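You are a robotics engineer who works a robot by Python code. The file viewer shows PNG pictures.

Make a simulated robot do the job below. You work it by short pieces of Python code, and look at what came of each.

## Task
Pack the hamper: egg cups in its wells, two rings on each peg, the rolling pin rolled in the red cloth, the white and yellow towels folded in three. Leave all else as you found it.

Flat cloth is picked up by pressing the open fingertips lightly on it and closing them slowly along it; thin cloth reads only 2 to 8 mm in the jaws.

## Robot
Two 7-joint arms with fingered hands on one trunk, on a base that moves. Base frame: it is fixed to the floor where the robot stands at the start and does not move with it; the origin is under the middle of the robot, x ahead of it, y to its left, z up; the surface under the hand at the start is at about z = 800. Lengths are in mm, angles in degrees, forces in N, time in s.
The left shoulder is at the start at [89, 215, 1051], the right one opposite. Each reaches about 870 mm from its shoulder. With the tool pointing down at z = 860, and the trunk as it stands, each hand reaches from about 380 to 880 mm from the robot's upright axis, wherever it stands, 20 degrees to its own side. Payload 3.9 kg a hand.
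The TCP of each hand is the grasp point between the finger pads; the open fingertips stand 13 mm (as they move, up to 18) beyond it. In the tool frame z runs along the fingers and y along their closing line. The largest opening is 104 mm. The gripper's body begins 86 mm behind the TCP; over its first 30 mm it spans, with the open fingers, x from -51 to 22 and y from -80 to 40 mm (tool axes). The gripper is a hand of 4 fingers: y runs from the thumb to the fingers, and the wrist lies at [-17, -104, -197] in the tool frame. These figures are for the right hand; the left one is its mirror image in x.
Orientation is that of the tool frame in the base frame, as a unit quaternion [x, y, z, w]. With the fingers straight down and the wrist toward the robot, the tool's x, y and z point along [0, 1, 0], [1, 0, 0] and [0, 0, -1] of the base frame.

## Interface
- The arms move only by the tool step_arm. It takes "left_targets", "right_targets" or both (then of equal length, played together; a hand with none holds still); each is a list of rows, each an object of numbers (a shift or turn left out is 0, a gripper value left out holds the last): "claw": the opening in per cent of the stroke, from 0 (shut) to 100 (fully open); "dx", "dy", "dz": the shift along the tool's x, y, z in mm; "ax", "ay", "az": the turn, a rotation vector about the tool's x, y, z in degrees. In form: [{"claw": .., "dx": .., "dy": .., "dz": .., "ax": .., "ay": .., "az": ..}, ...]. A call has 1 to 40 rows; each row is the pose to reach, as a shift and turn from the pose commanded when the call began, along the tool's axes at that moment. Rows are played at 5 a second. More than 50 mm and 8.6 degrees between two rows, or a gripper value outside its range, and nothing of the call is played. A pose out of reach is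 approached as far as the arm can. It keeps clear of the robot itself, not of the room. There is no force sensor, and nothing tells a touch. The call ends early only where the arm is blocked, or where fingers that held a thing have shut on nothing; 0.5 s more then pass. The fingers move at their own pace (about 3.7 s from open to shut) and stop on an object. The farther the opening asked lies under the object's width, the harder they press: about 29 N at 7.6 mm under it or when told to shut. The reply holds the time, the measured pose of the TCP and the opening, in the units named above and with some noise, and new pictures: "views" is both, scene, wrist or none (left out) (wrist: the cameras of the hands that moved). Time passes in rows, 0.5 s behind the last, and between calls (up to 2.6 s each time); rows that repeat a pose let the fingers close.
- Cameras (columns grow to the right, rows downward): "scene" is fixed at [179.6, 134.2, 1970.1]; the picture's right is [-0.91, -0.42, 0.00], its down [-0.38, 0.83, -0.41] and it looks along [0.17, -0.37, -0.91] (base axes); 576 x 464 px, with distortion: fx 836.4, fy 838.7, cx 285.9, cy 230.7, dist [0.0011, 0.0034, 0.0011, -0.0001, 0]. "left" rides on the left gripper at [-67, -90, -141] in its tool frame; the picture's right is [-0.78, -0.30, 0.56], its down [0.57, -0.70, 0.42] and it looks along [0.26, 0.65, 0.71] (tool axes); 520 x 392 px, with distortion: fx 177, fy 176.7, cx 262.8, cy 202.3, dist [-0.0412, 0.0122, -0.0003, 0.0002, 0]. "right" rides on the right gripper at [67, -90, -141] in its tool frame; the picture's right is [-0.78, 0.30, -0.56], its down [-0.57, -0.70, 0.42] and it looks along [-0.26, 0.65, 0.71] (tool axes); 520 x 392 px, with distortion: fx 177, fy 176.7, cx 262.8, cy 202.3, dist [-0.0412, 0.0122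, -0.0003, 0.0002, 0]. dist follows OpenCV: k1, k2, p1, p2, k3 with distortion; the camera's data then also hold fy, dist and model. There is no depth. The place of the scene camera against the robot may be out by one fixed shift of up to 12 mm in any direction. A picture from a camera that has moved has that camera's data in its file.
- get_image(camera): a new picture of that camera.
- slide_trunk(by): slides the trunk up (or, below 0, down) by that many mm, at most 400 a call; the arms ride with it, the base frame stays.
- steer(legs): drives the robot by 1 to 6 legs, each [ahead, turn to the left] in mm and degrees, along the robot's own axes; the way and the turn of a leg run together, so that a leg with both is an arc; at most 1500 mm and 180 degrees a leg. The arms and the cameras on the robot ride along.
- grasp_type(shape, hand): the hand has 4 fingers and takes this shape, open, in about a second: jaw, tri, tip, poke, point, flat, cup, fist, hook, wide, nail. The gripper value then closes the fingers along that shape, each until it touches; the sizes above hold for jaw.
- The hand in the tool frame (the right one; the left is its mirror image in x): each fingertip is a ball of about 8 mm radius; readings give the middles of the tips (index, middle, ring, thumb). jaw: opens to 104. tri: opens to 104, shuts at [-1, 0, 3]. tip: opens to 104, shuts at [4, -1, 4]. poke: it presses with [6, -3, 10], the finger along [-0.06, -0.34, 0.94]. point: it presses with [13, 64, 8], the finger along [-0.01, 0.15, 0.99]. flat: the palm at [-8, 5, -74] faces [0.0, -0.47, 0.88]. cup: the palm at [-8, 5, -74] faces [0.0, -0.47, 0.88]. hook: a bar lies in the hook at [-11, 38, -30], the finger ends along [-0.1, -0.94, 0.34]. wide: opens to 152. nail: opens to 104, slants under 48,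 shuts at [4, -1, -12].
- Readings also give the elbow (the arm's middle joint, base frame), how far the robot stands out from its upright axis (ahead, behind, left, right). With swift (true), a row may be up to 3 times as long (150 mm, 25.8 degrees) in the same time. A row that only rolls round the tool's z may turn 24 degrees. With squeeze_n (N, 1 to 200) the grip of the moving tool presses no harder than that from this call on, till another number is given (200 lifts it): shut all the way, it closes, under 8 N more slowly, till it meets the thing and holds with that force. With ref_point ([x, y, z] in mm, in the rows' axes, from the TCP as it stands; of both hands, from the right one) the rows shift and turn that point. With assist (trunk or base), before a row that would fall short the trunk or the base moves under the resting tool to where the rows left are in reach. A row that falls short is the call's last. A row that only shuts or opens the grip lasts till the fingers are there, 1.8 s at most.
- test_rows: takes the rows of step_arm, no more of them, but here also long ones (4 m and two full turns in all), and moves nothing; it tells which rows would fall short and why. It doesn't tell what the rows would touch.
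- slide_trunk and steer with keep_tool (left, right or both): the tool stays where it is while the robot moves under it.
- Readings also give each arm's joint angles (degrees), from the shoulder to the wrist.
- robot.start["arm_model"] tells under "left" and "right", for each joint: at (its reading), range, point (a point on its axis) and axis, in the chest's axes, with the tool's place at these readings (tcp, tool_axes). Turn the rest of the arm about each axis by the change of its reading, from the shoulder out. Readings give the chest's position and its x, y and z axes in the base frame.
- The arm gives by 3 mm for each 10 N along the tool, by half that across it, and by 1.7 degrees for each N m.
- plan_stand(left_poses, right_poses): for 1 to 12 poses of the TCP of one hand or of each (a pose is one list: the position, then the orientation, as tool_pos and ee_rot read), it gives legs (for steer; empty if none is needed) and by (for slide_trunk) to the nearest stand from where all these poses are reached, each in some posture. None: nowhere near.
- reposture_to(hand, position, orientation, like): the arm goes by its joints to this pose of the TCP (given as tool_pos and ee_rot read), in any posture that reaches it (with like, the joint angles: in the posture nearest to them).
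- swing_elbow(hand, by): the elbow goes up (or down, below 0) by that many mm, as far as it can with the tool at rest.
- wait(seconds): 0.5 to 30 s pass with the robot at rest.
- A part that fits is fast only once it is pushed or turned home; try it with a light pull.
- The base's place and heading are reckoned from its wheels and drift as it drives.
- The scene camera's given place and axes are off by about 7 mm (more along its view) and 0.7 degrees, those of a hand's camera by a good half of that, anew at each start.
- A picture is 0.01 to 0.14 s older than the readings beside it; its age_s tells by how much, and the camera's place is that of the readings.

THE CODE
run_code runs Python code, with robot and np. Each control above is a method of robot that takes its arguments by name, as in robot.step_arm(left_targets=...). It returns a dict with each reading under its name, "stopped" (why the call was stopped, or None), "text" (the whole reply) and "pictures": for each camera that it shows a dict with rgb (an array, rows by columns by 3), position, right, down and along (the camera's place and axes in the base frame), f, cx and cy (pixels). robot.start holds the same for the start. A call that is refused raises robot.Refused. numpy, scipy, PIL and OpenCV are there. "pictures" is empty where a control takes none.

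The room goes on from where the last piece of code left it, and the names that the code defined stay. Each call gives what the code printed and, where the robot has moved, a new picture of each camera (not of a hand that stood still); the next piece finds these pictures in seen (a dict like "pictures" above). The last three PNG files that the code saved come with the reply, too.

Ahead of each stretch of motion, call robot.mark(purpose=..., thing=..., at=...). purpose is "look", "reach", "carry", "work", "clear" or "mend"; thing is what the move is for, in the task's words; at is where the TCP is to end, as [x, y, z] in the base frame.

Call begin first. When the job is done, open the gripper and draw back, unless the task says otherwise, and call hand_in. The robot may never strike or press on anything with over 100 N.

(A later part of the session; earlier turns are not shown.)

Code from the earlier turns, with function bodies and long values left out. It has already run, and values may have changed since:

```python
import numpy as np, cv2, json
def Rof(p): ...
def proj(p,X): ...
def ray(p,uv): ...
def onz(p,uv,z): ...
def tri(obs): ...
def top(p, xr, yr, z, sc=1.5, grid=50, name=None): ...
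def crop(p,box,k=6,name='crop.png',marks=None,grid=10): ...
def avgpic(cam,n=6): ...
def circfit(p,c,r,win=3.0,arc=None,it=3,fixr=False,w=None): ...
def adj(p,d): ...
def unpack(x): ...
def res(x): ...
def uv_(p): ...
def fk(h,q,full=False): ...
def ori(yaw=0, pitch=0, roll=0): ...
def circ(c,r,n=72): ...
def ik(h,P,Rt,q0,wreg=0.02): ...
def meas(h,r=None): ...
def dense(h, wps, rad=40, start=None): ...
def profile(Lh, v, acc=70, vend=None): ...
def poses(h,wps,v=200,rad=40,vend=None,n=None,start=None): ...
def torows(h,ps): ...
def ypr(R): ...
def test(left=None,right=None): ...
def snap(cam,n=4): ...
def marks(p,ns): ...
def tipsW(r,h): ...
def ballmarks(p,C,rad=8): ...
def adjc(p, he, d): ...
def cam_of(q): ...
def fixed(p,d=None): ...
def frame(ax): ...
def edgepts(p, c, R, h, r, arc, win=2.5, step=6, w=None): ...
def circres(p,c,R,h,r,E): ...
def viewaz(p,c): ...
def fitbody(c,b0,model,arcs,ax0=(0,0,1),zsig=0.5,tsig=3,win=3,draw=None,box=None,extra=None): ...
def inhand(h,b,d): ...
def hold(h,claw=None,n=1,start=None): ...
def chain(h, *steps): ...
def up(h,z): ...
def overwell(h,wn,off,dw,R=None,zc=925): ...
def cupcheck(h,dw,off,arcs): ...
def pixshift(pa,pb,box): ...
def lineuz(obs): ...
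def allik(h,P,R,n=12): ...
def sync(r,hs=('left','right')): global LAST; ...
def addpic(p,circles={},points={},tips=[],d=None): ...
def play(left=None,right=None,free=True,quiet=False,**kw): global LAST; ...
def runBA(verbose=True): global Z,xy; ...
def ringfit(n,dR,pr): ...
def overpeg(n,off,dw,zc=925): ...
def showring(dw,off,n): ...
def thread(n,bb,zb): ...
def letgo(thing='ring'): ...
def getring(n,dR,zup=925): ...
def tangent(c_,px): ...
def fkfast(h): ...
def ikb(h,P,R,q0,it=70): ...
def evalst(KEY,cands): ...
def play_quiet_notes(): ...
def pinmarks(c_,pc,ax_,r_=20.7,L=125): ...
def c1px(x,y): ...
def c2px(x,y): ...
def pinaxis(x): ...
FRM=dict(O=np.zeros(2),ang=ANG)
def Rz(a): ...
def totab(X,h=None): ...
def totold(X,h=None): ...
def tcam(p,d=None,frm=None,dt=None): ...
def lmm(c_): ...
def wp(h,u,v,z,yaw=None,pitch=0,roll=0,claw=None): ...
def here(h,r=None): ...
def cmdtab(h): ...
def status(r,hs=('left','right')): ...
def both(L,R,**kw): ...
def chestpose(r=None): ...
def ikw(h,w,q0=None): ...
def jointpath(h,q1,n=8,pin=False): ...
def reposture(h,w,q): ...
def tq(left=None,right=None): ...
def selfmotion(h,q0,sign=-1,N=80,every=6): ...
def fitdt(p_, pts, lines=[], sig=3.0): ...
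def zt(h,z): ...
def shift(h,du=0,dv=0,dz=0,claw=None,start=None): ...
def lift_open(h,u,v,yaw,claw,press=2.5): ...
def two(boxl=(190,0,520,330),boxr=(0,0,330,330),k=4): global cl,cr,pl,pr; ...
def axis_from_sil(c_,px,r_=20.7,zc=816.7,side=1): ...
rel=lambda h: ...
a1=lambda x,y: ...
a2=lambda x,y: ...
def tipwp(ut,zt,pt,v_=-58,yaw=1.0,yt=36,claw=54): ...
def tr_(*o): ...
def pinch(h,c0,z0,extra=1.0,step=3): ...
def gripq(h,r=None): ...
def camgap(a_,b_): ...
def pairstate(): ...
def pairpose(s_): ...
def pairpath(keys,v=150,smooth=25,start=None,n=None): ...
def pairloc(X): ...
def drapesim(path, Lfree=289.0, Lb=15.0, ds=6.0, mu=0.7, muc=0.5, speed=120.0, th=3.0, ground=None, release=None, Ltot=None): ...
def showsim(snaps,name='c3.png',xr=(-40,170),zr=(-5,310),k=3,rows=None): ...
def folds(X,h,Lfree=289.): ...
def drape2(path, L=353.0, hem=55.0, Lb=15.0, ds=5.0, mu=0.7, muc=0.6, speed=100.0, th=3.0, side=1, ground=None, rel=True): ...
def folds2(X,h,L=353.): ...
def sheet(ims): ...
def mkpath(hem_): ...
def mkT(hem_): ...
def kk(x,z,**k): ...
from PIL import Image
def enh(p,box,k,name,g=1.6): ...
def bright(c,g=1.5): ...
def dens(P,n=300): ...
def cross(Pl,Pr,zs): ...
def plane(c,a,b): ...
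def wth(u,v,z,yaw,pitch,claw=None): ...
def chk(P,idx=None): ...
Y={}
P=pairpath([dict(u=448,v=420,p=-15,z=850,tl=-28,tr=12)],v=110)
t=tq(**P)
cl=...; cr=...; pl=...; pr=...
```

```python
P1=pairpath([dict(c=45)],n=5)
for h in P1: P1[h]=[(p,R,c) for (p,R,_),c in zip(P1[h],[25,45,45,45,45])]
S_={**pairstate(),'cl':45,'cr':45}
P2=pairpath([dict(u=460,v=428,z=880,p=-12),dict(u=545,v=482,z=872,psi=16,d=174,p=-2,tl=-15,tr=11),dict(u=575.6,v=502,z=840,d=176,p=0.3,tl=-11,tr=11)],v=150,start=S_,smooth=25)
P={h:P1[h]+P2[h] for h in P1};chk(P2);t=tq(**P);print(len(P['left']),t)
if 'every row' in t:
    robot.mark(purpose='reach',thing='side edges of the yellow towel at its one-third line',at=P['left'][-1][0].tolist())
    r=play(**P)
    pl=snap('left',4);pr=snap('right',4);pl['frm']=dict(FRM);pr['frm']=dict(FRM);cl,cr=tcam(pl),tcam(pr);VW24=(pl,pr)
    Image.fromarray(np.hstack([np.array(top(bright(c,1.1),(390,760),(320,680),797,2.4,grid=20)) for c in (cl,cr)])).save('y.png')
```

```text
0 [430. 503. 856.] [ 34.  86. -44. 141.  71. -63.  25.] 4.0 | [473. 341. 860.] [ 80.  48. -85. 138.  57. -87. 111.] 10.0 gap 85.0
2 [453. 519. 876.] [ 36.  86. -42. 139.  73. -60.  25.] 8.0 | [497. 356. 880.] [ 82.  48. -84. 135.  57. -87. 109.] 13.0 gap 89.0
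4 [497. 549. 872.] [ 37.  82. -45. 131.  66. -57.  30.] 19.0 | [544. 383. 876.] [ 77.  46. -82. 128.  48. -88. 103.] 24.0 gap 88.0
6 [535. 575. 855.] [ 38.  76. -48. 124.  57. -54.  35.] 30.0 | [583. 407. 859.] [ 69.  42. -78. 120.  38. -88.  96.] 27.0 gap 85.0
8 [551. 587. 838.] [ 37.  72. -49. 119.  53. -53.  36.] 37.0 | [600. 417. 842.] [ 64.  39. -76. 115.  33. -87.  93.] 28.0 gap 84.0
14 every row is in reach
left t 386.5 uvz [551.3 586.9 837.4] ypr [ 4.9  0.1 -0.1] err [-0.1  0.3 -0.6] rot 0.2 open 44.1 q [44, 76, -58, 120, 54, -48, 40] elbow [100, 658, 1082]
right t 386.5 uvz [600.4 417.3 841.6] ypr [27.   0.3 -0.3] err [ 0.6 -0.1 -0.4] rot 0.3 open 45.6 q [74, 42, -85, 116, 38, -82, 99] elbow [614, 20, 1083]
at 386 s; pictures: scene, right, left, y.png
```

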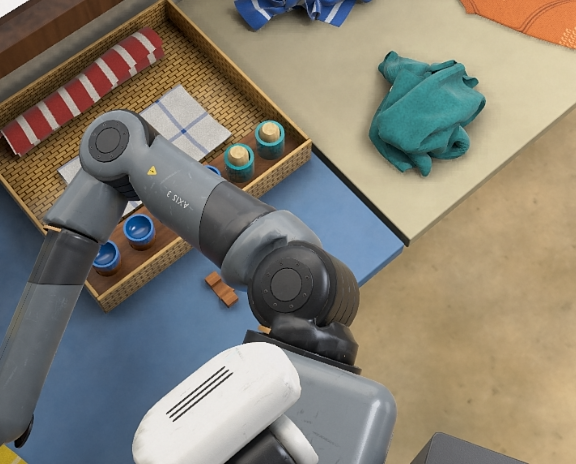

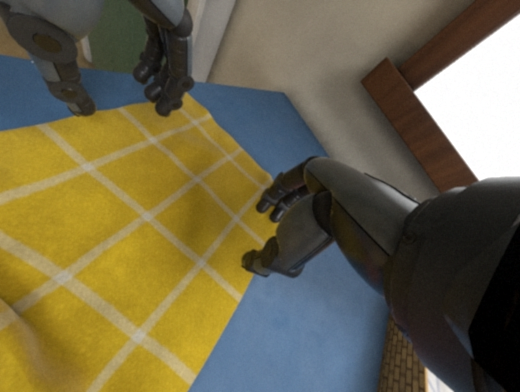

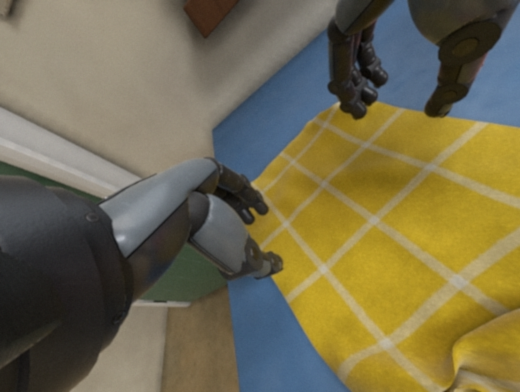

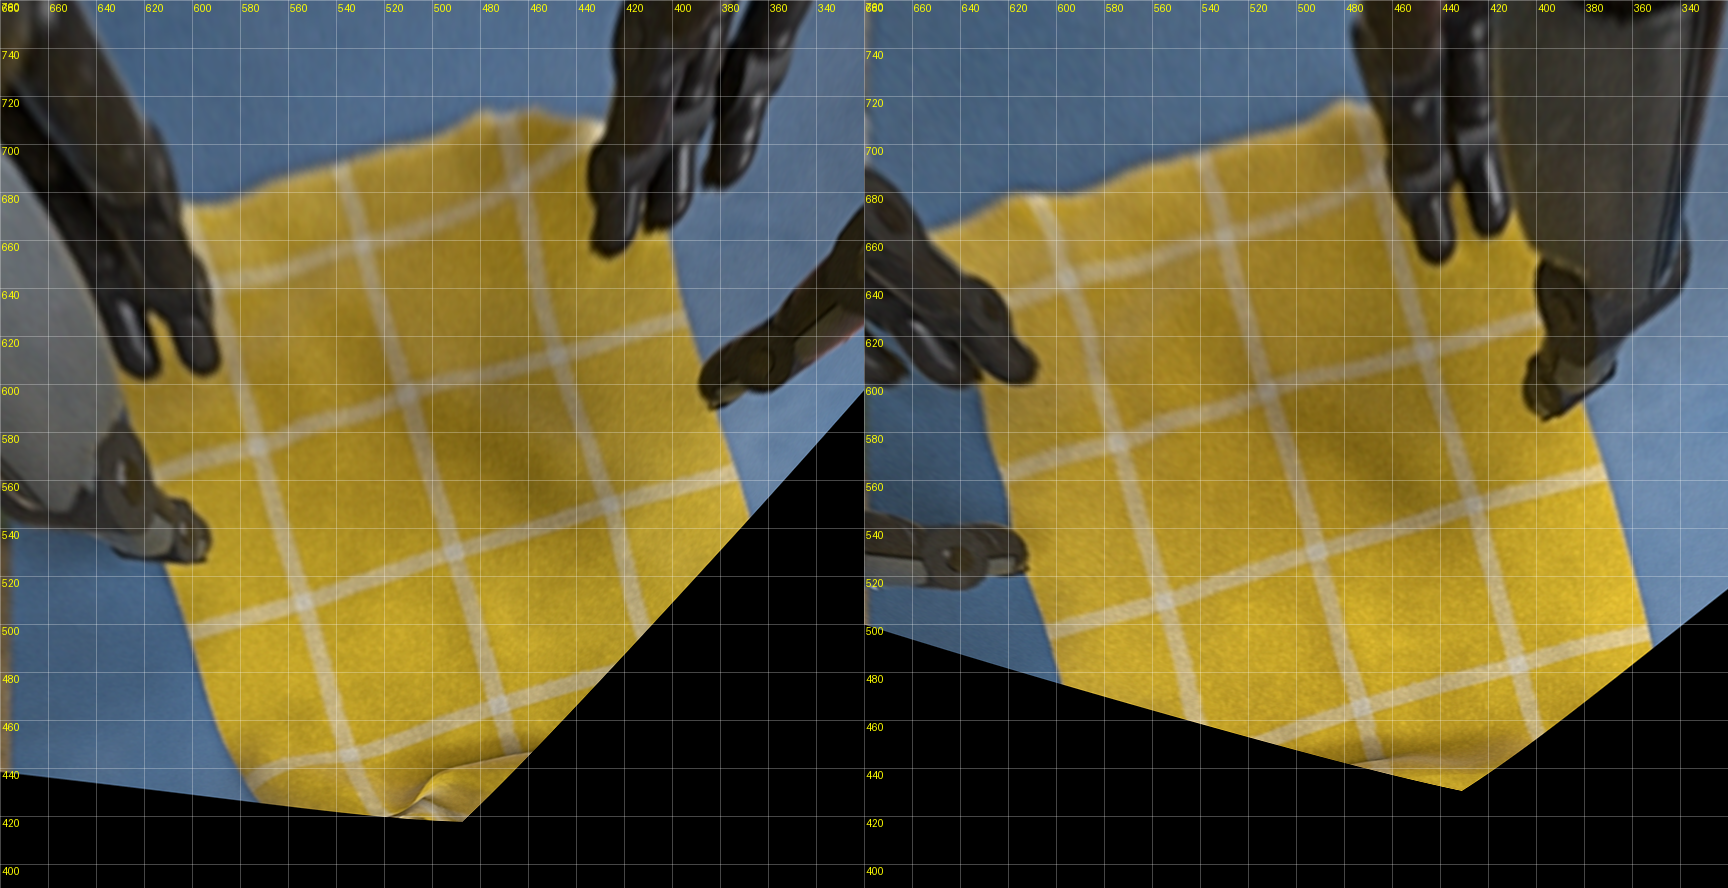

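```python
L_=poses('left',[wp('left',552,587,806.5,5,0.4)],v=70);R_=poses('right',[wp('right',601.3,419,809,27,0.4)],v=70)
r=play(left=L_,right=R_);gripq('left');gripq('right')
```

```text
left t 388.0 uvz [551.6 587.3 807.9] ypr [4.9 0.2 0. ] err [-0.4  0.3  1.4] rot 0.3 open 44.1 q [42, 73, -59, 117, 50, -46, 40] elbow [103, 655, 1066]
right t 388.0 uvz [601.3 419.3 812.3] ypr [27.   0.6  0.1] err [-0.   0.3  3.3] rot 0.2 open 46.0 q [71, 40, -87, 113, 34, -79, 100] elbow [611, 22, 1066]
left tips [[-9.6, 31.0, 4.3], [10.9, 30.9, 3.5], [32.0, 30.8, 0.9], [-0.2, -31.7, 2.6]] thumb gaps [63.4 63.6]
right tips [[9.8, 30.6, 4.0], [-11.2, 31.4, 4.1], [-32.1, 30.7, -0.2], [0.1, -31.8, 3.0]] thumb gaps [63.2 64.2]
at 388 s; pictures: scene, right, left
```

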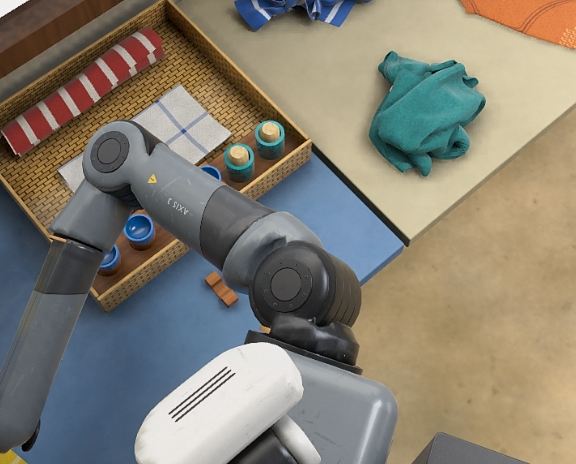

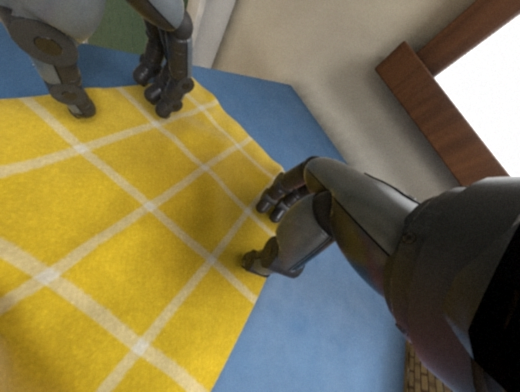

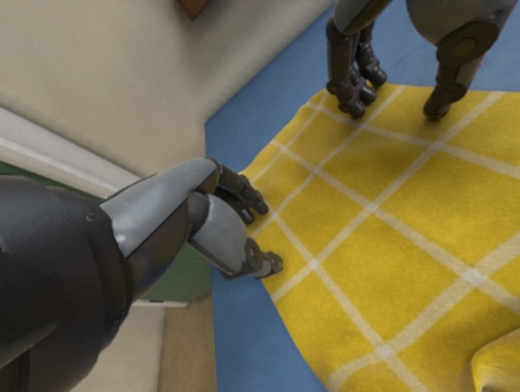

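```python
Lp=[(p,ori(5+FRM['ang'],0.9),c) for p,R,c in pinch('left',45,805.4)];Rp=[(p,ori(27+FRM['ang'],0.8),c) for p,R,c in pinch('right',45,809.4)]
try: r=play(left=Lp,right=Rp,free=False)
except Exception as e: print('EXC',e)
gripq('left');gripq('right')
pl=snap('left',4);pr=snap('right',4);pl['frm']=dict(FRM);pr['frm']=dict(FRM);cl,cr=tcam(pl),tcam(pr);VW25=(pl,pr)
enh(pl,(220,50,470,300),4,'c1.png',1.0);enh(pr,(50,50,300,300),4,'c2.png',1.0)
```

```text
left t 394.5 uvz [551.7 586.7 806.6] ypr [4.9 1.  0. ] err [-0.2 -0.4  2.2] rot 0.1 open 4.3 q [41, 73, -59, 117, 48, -45, 41] elbow [102, 655, 1064]
right t 394.5 uvz [600.8 419.4 811.1] ypr [27.   1.1  0.3] err [-0.5  0.2  2.7] rot 0.5 open 1.6 q [71, 40, -87, 113, 33, -79, 100] elbow [611, 22, 1065]
left tips [[-6.9, 9.0, 3.0], [11.0, 8.8, 2.8], [29.3, 5.3, 1.0], [0.2, -4.8, 0.5]] thumb gaps [15.7 17.5]
right tips [[7.4, 7.2, 3.2], [-11.3, 5.9, 1.8], [-30.3, 3.5, 0.8], [-0.9, 1.8, -0.6]] thumb gaps [10.6 11.4]
at 394 s; pictures: scene, right, left, c1.png, c2.png
```

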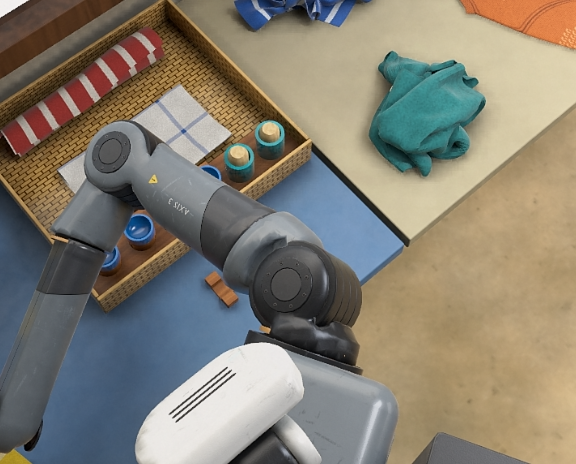

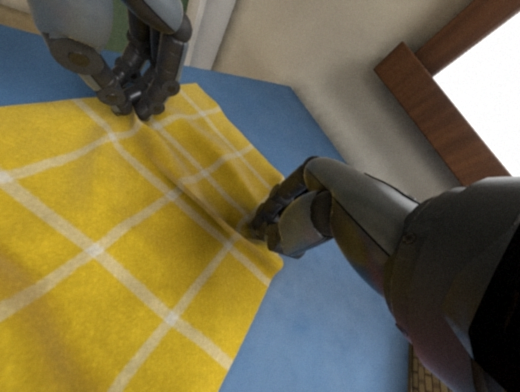

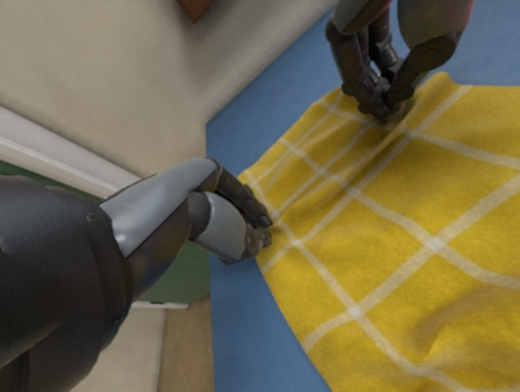

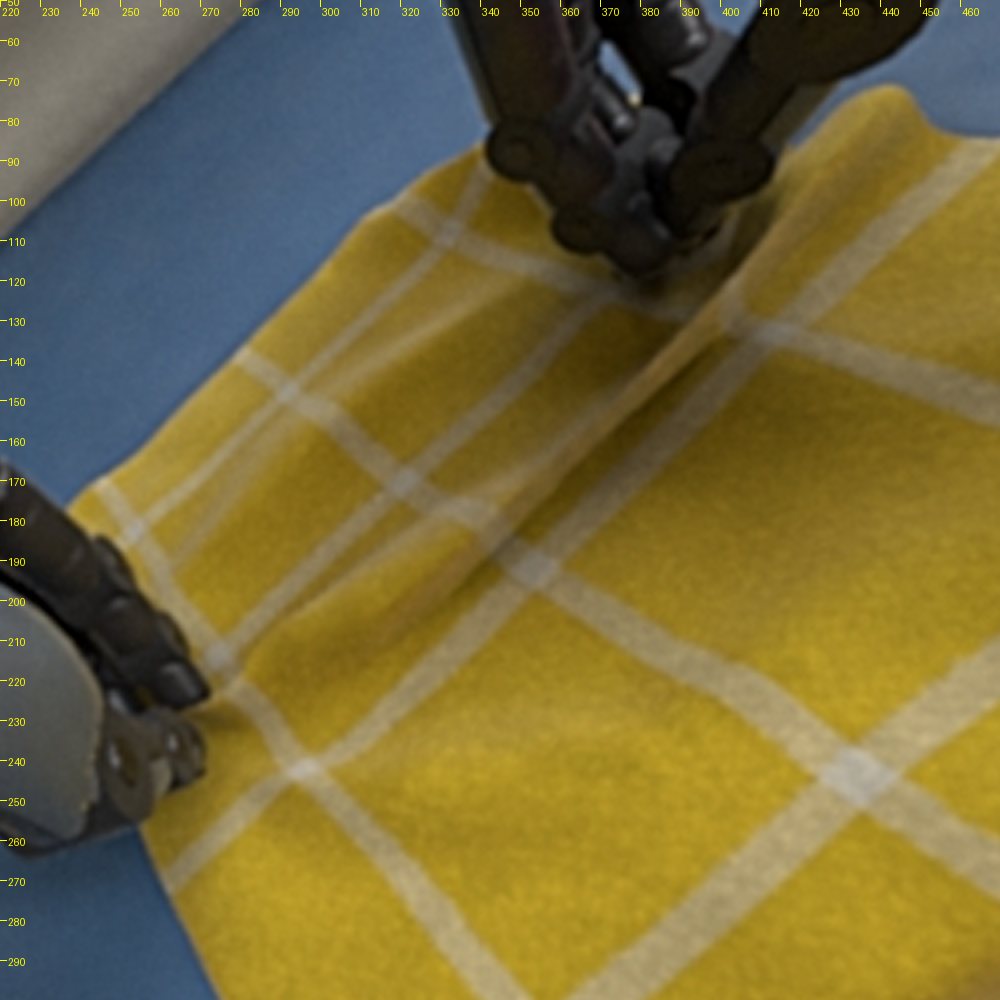

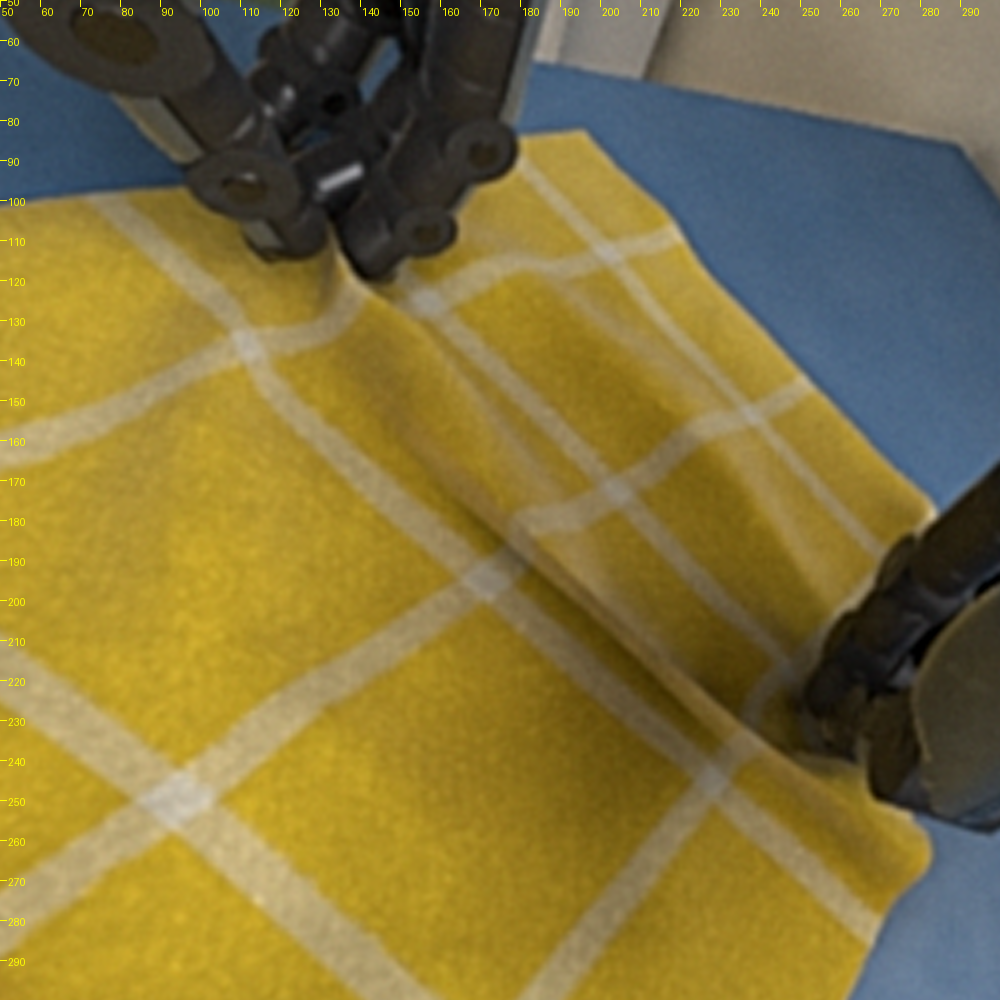

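```python
def loc(X,h='right'):
    p,R=here(h);return ((np.array(X)-p)@R).round(1)
for nm,a,b in [('R3',(414,133),(228,245)),('crestR',(401,123),(238,236)),('R4',(371,124),(247,217)),('E3',(466,85),(269,284)),('crestE',(441,71),(283,263)),('M3',(353,192),(171,195)),('crestM',(338,178),(181,181)),('M4',(321,169),(204,172)),('L3',(295,242),(112,136)),('crestL',(279,221),(138,122)),('L4',(274,215),(156,126))]:
    print(nm,end=' ');X=tr_((cl,a),(cr,b));print('      pair',pairloc(X),'right tool',loc(X))
```

```text
R3 [568.8 428.4 798.5] [0.3 0.3]
      pair [-28.5 -69.5  -7.9] right tool [ 22.5 -24.7  12.2]
crestR [580.5 430.2 803.9] [0.2 0.2]
      pair [-16.8 -71.1  -2.5] right tool [ 18.8 -13.3   7.1]
R4 [607.1 441.5 796.8] [0.4 0.4]
      pair [ 11.9 -67.8  -9.6] right tool [16.8 15.4 14.7]
E3 [588.4 371.3 790.5] [0.6 0.6]
      pair [ -25.9 -129.8  -15.9] right tool [-37.4 -33.3  19.8]
crestE [604.6 380.6 806.5] [0.8 0.8]
      pair [  -7.7 -125.4    0.1] right tool [-36.3 -14.3   4.1]
M3 [549.4 494.3 797.2] [0.1 0.1]
      pair [-28.5  -0.8  -9.2] right tool [ 90.  -12.1  14.1]
crestM [558.8 498.4 811.6] [1.1 1.1]
      pair [-18.3   0.4   5.2] right tool [89.4 -1.6 -0.1]
M4 [590.2 505.2 800. ] [0.6 0.6]
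      pair [13.6 -1.9 -6.4] right tool [81.2 29.2 12.2]
L3 [530.9 558.5 803.1] [0.3 0.3]
      pair [-28.1  66.   -3.3] right tool [155.6   0.6   8.9]
crestL [552.2 562.5 813. ] [0.3 0.3]
      pair [-6.6 63.8  6.6] right tool [149.6  21.6  -0.7]
L4 [574.4 572.2 795.6] [0.5 0.5]
      pair [ 17.5  66.9 -10.8] right tool [148.1  45.5  17.2]
at 394 s; pictures: none, as the robot has not moved
```

```python
robot.mark(purpose='mend',thing='right edge of the yellow towel (pinch missed)',at=totold([596.5,416.6,809.4],'right').tolist())
R_=[wp('right',601,419,820,27,0.8,claw=14.),wp('right',599,418,829,27,1.0,claw=28.),wp('right',597,417,830,27,1.2,claw=28.),wp('right',596.5,416.6,830,27,1.2,claw=28.),wp('right',596.5,416.6,830,27,1.2,claw=28.)]
try: r=play(right=R_)
except Exception as e: print('EXC',e)
gripq('right')
pl=snap('left',4);pr=snap('right',4);pl['frm']=dict(FRM);pr['frm']=dict(FRM);cl,cr=tcam(pl),tcam(pr)
enh(pl,(320,40,480,180),6,'c1.png',1.1);enh(pr,(160,160,310,310),6,'c2.png',1.1)
```

```text
right t 395.7 uvz [595.4 416.3 829.2] ypr [27.   0.7  0.2] err [-1.1 -0.3 -0.8] rot 0.5 open 26.1 q [72, 41, -86, 116, 35, -81, 100] elbow [613, 20, 1075]
right tips [[8.4, 21.6, 4.0], [-11.9, 22.2, 4.6], [-31.2, 21.7, -0.2], [-0.7, -23.0, 2.9]] thumb gaps [45.5 46.6]
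at 396 s; pictures: scene, right, c1.png, c2.png
```

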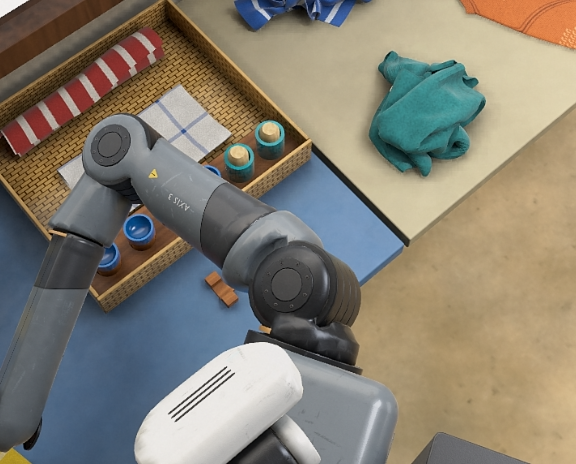

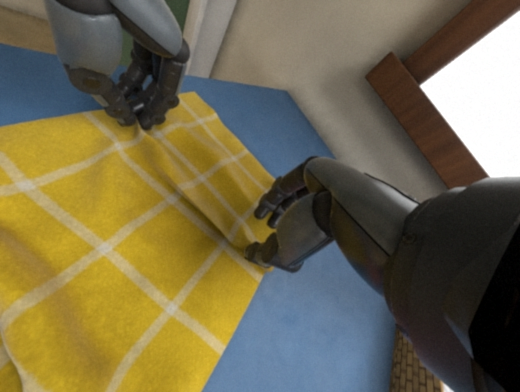

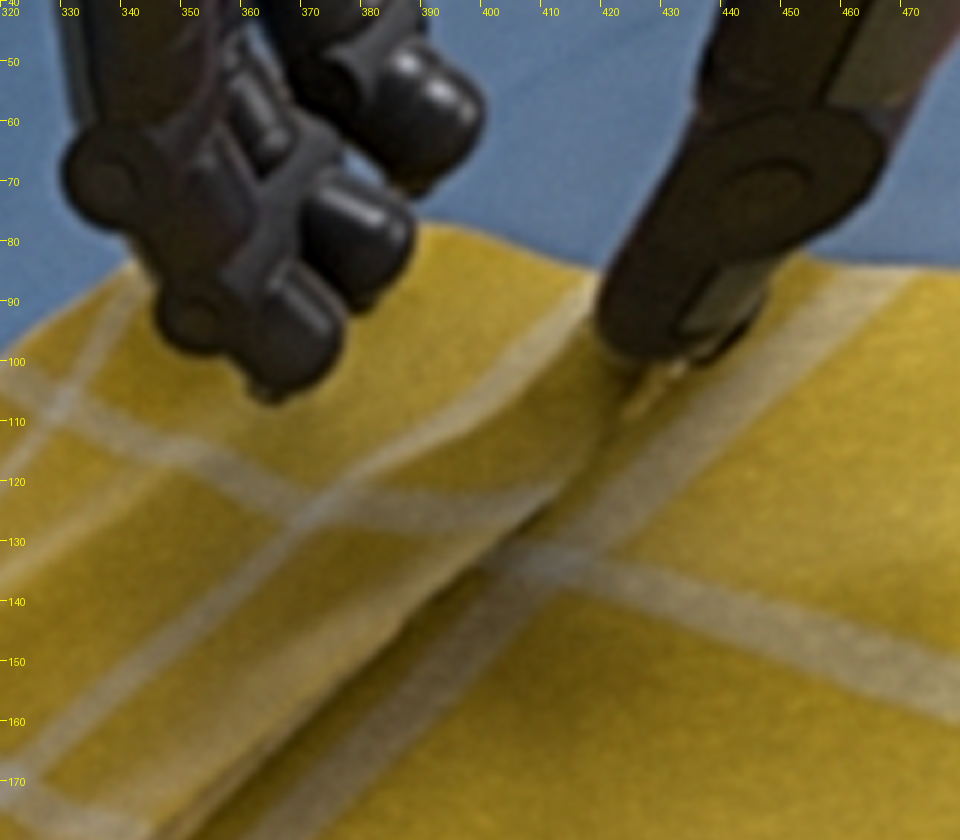

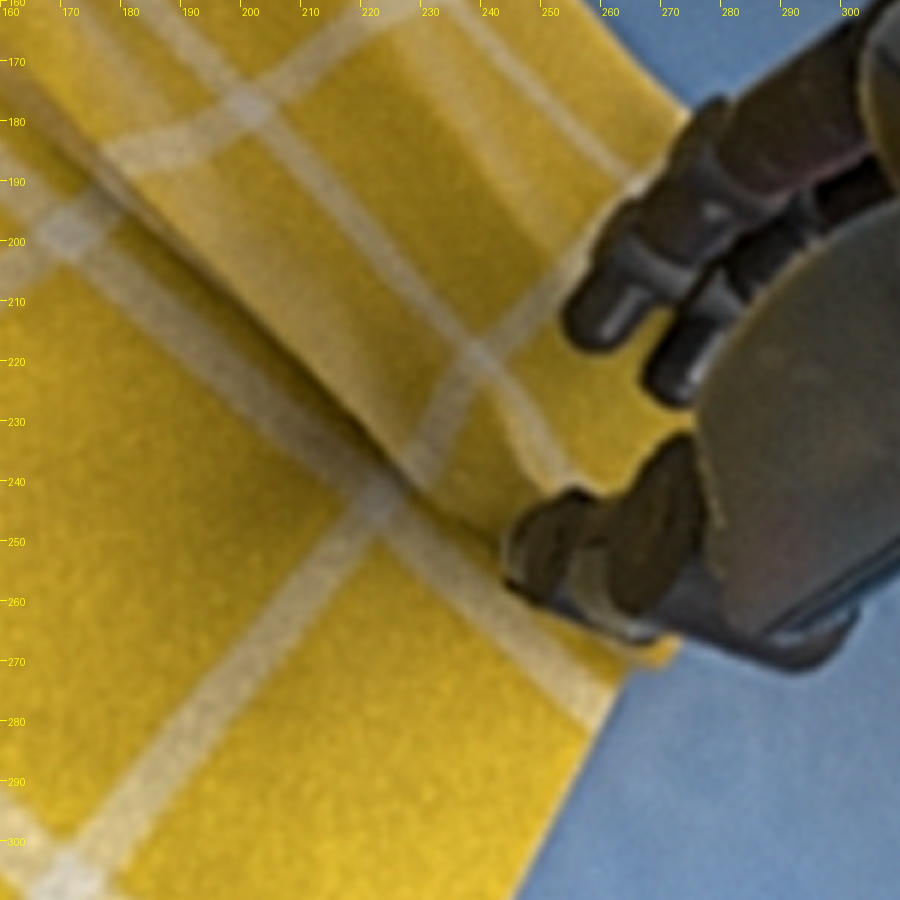

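```python
for nm,a,b in [('R3',(412,133),(223,243)),('crestR',(410,123),(229,238)),('R4',(371,123),(240,219)),('E3',(464,85),(261,277))]:
    print(nm,end=' ');X=tr_((cl,a),(cr,b));print('      right tool',loc(X))
print([loc(X) for X in onz(cr,np.array([(243,252),(268,270),(232,243)]),808)])
print([loc(X) for X in onz(cl,np.array([(398,107),(416,90),(440,105)]),797)])
```

```text
R3 [569.7 429.3 798.6] [0. 0.]
      right tool [ 23.  -17.4  30.5]
crestR [572.1 429.9 809.2] [0.6 0.6]
      right tool [ 22.6 -14.8  19.9]
R4 [604.9 441.7 798.9] [0.7 0.7]
      right tool [18.2 19.6 30.6]
E3 [588.4 373.9 792.9] [0.1 0.1]
      right tool [-34.8 -25.9  35.8]
[array([  2.3, -18.5,  21. ]), array([-32. , -21.1,  20.8]), array([ 17. , -16.5,  21.1])]
[array([-5.4,  8.3, 32.3]), array([-26.3,   3.8,  32.1]), array([ -9.1, -21.6,  31.9])]
at 396 s; pictures: none, as the robot has not moved
```

```python
ey=np.array([np.cos(np.radians(27)),np.sin(np.radians(27))]);c0=np.array([596.0,416.5])-4.5*ey
R_=[wp('right',*(c0+1*ey),828,27,0.8,claw=34.),wp('right',*c0,821,27,0.8,claw=34.),wp('right',*c0,813,27,0.8,claw=34.),wp('right',*c0,810.3,27,0.8,claw=34.)]
cs=[30,26,22,18,14,10,6,2,0,0,0]
for i,c in enumerate(cs):
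    f=np.clip((i-0.5)/8,0,1);R_.append(wp('right',*(c0+12*f*ey),810.3-0.8*f,27,0.8,claw=float(c)))
try: r=play(right=R_,free=False)
except Exception as e: print('EXC',e)
gripq('right')
pl=snap('left',4);pr=snap('right',4);pl['frm']=dict(FRM);pr['frm']=dict(FRM);cl,cr=tcam(pl),tcam(pr)
enh(pl,(320,40,480,180),6,'c1.png',1.1);enh(pr,(160,160,310,310),6,'c2.png',1.1)
```

```text
right t 399.4 uvz [601.9 419.3 811.5] ypr [27.   1.1  0.2] err [-0.8 -0.6  2. ] rot 0.3 open 5.5 q [71, 40, -87, 113, 33, -79, 100] elbow [611, 22, 1065]
right tips [[7.9, 10.0, 4.3], [-11.1, 9.3, 2.3], [-30.4, 6.6, 0.6], [1.3, -1.9, -1.6]] thumb gaps [14.8 17.2]
at 399 s; pictures: scene, right, c1.png, c2.png
```

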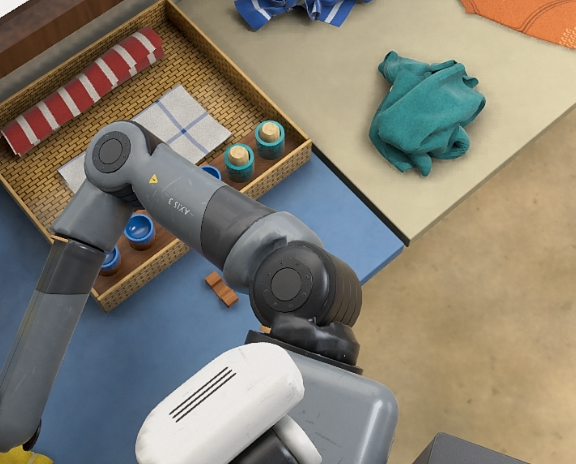

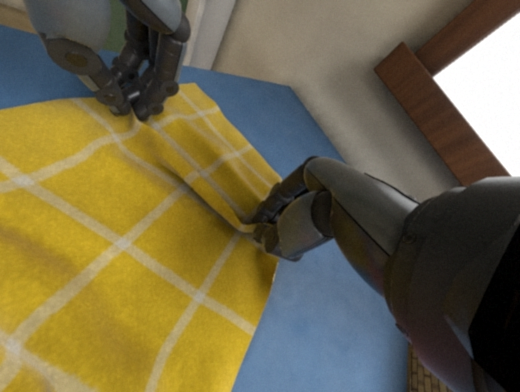

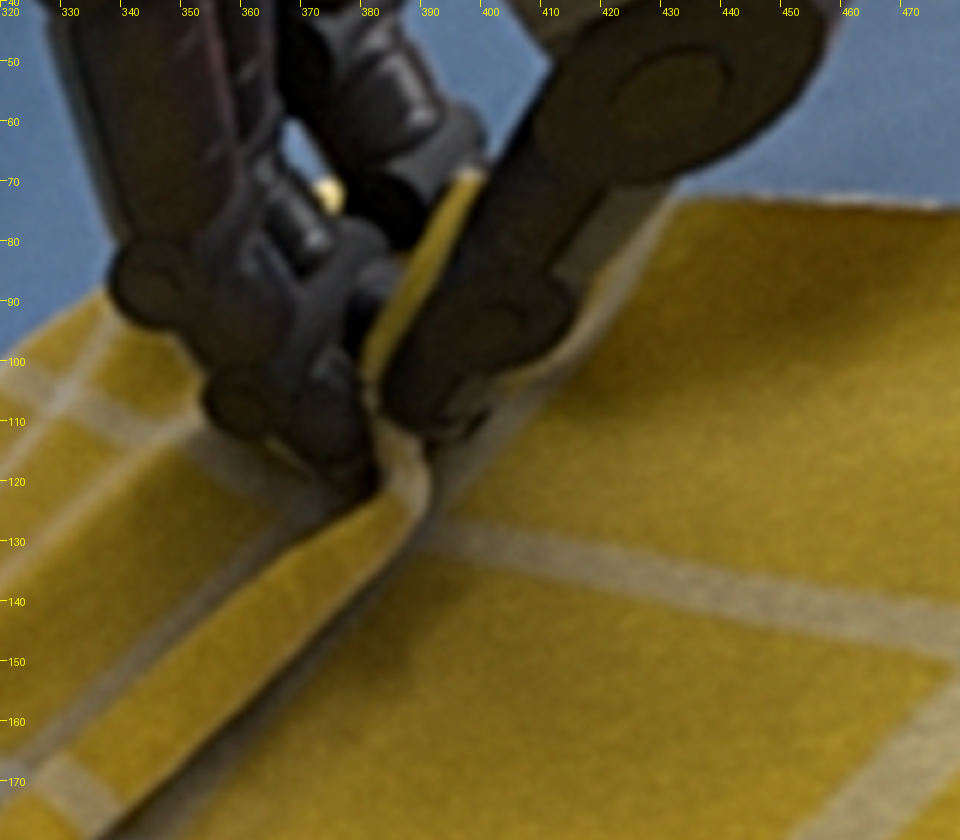

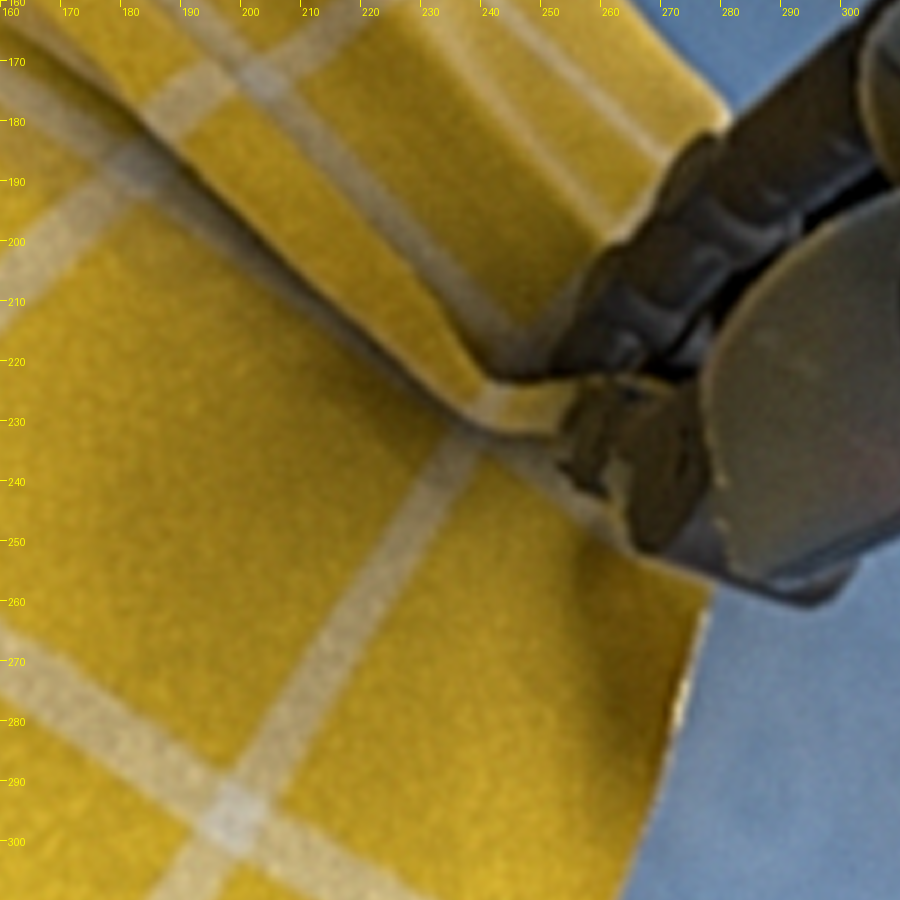

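```python
def eyv(y): return np.array([np.cos(np.radians(y)),np.sin(np.radians(y))])
cL=here('left')[0][:2];cR=here('right')[0][:2]
L_=[];R_=[]
for f,dz in [(0.1,3),(0.4,5),(0.75,5),(1,5),(1,5)]:
    L_.append(wp('left',*(cL+14*f*eyv(5)),808+dz,5,0.9-1.5*f,claw=18.));R_.append(wp('right',*(cR+16*f*eyv(27)),812+dz,27,0.8-1.0*f,claw=18.))
robot.mark(purpose='mend',thing='yellow towel, shift both pinches to the one-third line',at=L_[-1][0].tolist())
r=play(left=L_,right=R_);gripq('left');gripq('right')
pl=snap('left',4);pr=snap('right',4);pl['frm']=dict(FRM);pr['frm']=dict(FRM);cl,cr=tcam(pl),tcam(pr)
enh(pl,(220,50,470,300),4,'c1.png',1.0);enh(pr,(50,50,300,300),4,'c2.png',1.0)
```

```text
left t 400.6 uvz [566.6 588.  812.1] ypr [ 4.7 -0.6 -0.1] err [ 1.   0.1 -0.9] rot 0.3 open 18.7 q [45, 71, -60, 114, 52, -48, 38] elbow [119, 655, 1063]
right t 400.6 uvz [616.1 427.1 815.9] ypr [27.  -0.2 -0.3] err [-0.1  0.5 -1.1] rot 0.3 open 17.2 q [73, 39, -87, 110, 37, -78, 98] elbow [611, 28, 1074]
left tips [[-8.0, 18.2, 3.1], [11.1, 16.7, 4.5], [31.2, 18.3, 1.0], [0.1, -18.5, 3.3]] thumb gaps [37.6 36.9]
right tips [[8.3, 17.3, 4.2], [-11.5, 17.9, 4.1], [-30.9, 17.2, 1.3], [-0.4, -18.3, 2.7]] thumb gaps [36.7 37.9]
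at 401 s; pictures: scene, right, left, c1.png, c2.png
```

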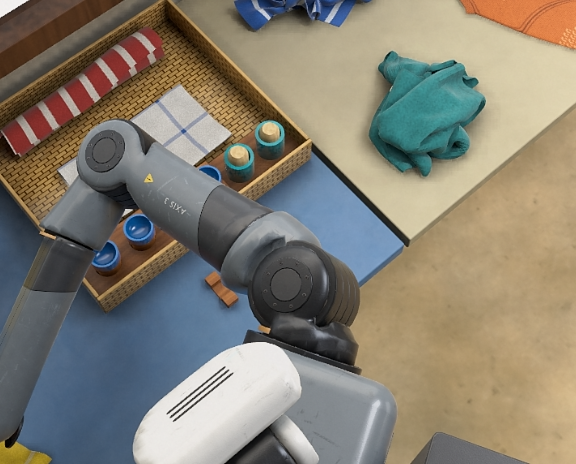

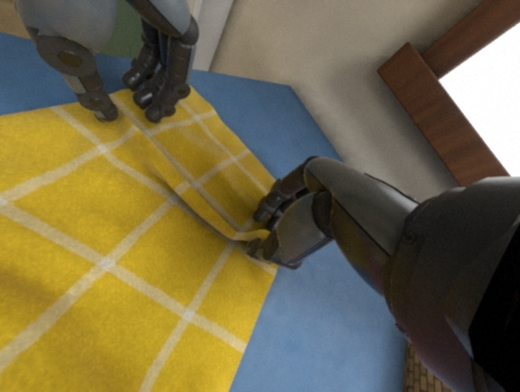

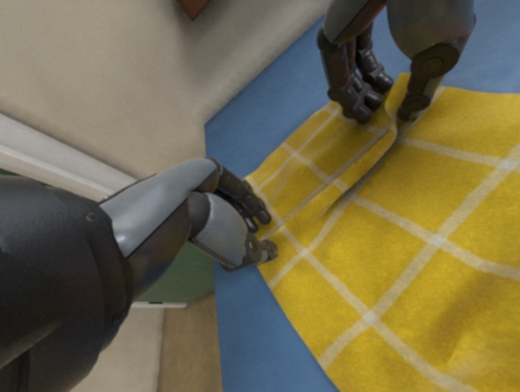

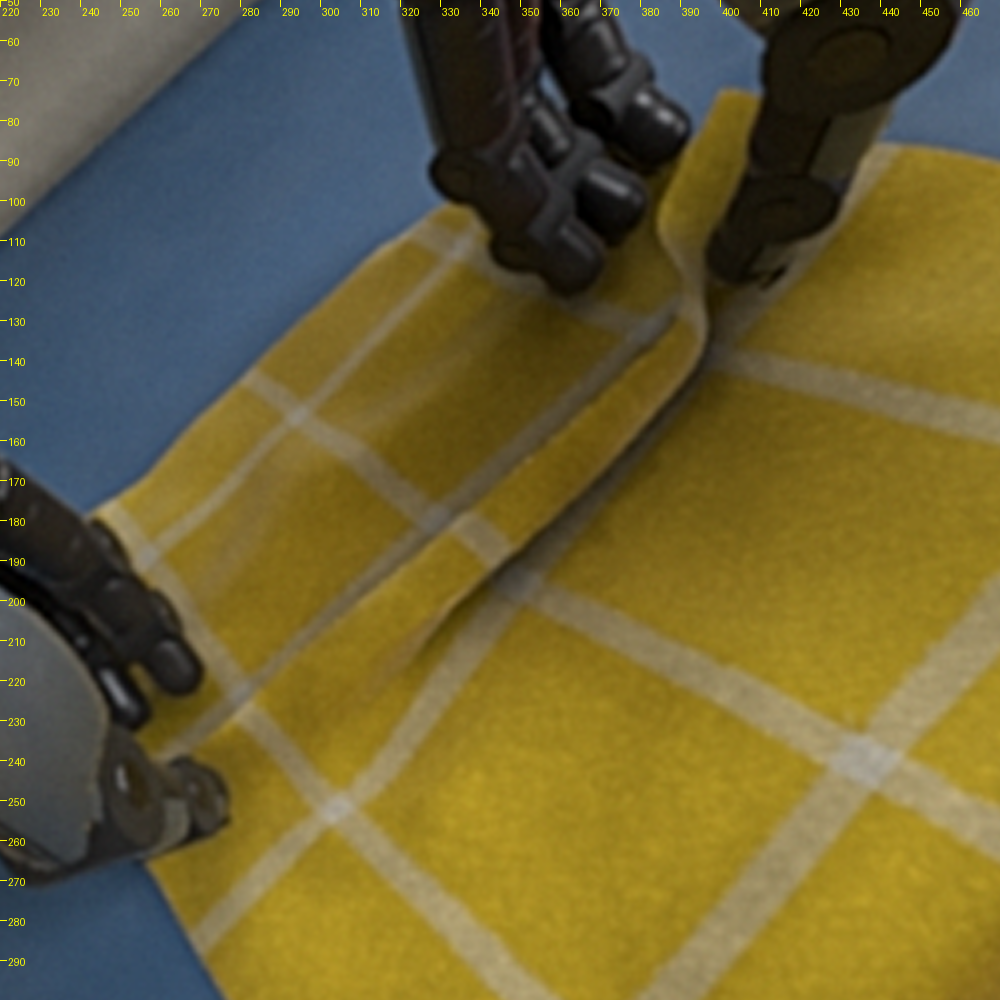

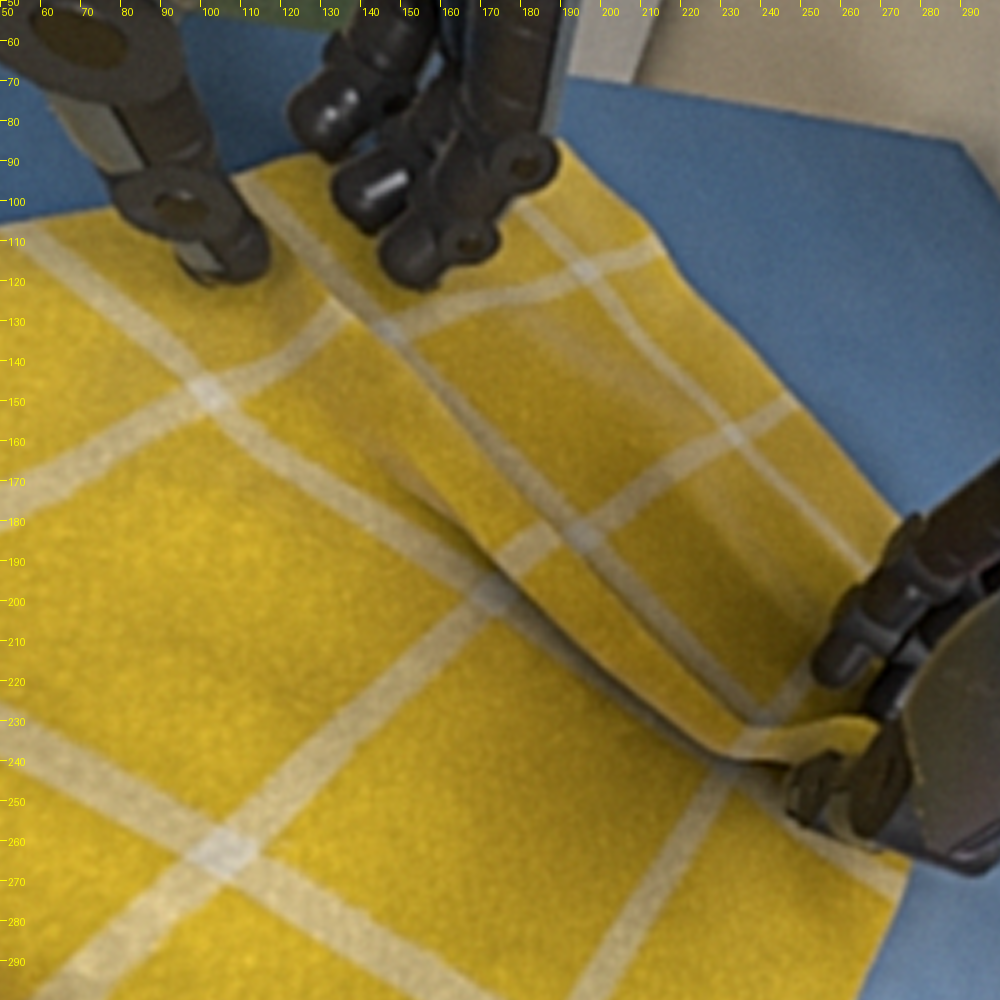

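```python
for nm,a,b,h in [('L3',(304,252),(102,149),'left'),('crestL',(284,230),(133,127),'left'),('L4',(280,224),(146,133),'left'),('L5',(256,189),(196,117),'left'),('LE3',(270,286),(57,107),'left'),('R3',(399,138),(231,243),'right'),('R4',(381,132),(241,229),'right'),('M3',(350,196),(173,199),'right'),('M4',(329,181),(194,183),'right')]:
    print(nm,end=' ');X=tr_((cl,a),(cr,b));print('      tool',loc(X,h))
print([loc(X,'left') for X in onz(cr,np.array([(111,93),(123,110),(135,124)]),799)])
```

```text
L3 [535.9 557.3 803.2] [0.1 0.1]
      tool [-28.1 -33.    9.3]
crestL [559.7 563.8 816. ] [1.8 1.8]
      tool [-23.5  -8.9  -3.8]
L4 [575.5 570.7 799.8] [0.3 0.3]
      tool [-18.    7.6  12.3]
L5 [638.3 584.5 801.6] [0.9 0.9]
      tool [-9.4 71.3  9.7]
LE3 [523.5 600.7 801.3] [1.2 1.2]
      tool [ 16.2 -41.8  11.2]
R3 [591.6 435.6 797. ] [0.2 0.2]
      tool [ 18.8 -17.9  18.8]
R4 [608.5 441.5 798.5] [0.5 0.5]
      tool [16.4 -0.2 17.3]
M3 [565.5 498.8 797.3] [0.3 0.3]
      tool [ 87.  -12.5  18.2]
M4 [591.1 506.3 798.7] [0.5 0.5]
      tool [82.1 13.7 16.7]
[array([33.1,  3.6, 13. ]), array([12.2,  3.2, 13. ]), array([-5.3,  4.6, 13.1])]
at 401 s; pictures: none, as the robot has not moved
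```

```python
cL=cmdtab('left')[:2];cR=cmdtab('right')[:2]
L_=[wp('left',*(cL+1.5*eyv(5)),809,5,-1.6,claw=18.),wp('left',*(cL+1.5*eyv(5)),806,5,-2,claw=18.)];R_=[wp('right',*cR,813,27,-1.2,claw=18.),wp('right',*cR,810.4,27,-1.5,claw=18.)]
cs=[15,12,9,6,3,0,0,0,0]
for i,c in enumerate(cs):
    f=np.clip(i/5.5,0,1)
    L_.append(wp('left',*(cL+(1.5-9*f)*eyv(5)),806-0.6*f,5,-2,claw=float(c)));R_.append(wp('right',*(cR+6*f*eyv(27)),810.4-0.4*f,27,-1.5,claw=float(c)))
try: r=play(left=L_,right=R_,free=False)
except Exception as e: print('EXC',e)
gripq('left');gripq('right')
pl=snap('left',4);pr=snap('right',4);pl['frm']=dict(FRM);pr['frm']=dict(FRM);cl,cr=tcam(pl),tcam(pr)
enh(pl,(220,50,470,300),4,'c1.png',1.0);enh(pr,(50,50,300,300),4,'c2.png',1.0)
```

```text
left t 403.6 uvz [558.7 587.2 806.7] ypr [ 4.8 -1.7 -0.1] err [ 0.  -0.1  1.3] rot 0.3 open 3.5 q [44, 71, -60, 115, 52, -49, 38] elbow [116, 655, 1063]
right t 403.6 uvz [620.8 429.3 812. ] ypr [27.1 -1.5  0. ] err [-0.7 -0.2  2. ] rot 0.1 open 5.1 q [72, 39, -86, 108, 38, -76, 96] elbow [610, 30, 1072]
left tips [[-7.5, 8.0, 3.0], [10.6, 7.1, 1.6], [29.8, 5.4, 0.7], [0.6, 3.5, -1.9]] thumb gaps [10.5 11.2]
right tips [[8.2, 9.6, 3.6], [-10.8, 9.3, 3.0], [-30.0, 5.4, 1.2], [-0.2, -3.2, 0.2]] thumb gaps [15.7 16.6]
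at 404 s; pictures: scene, right, left, c1.png, c2.png
```

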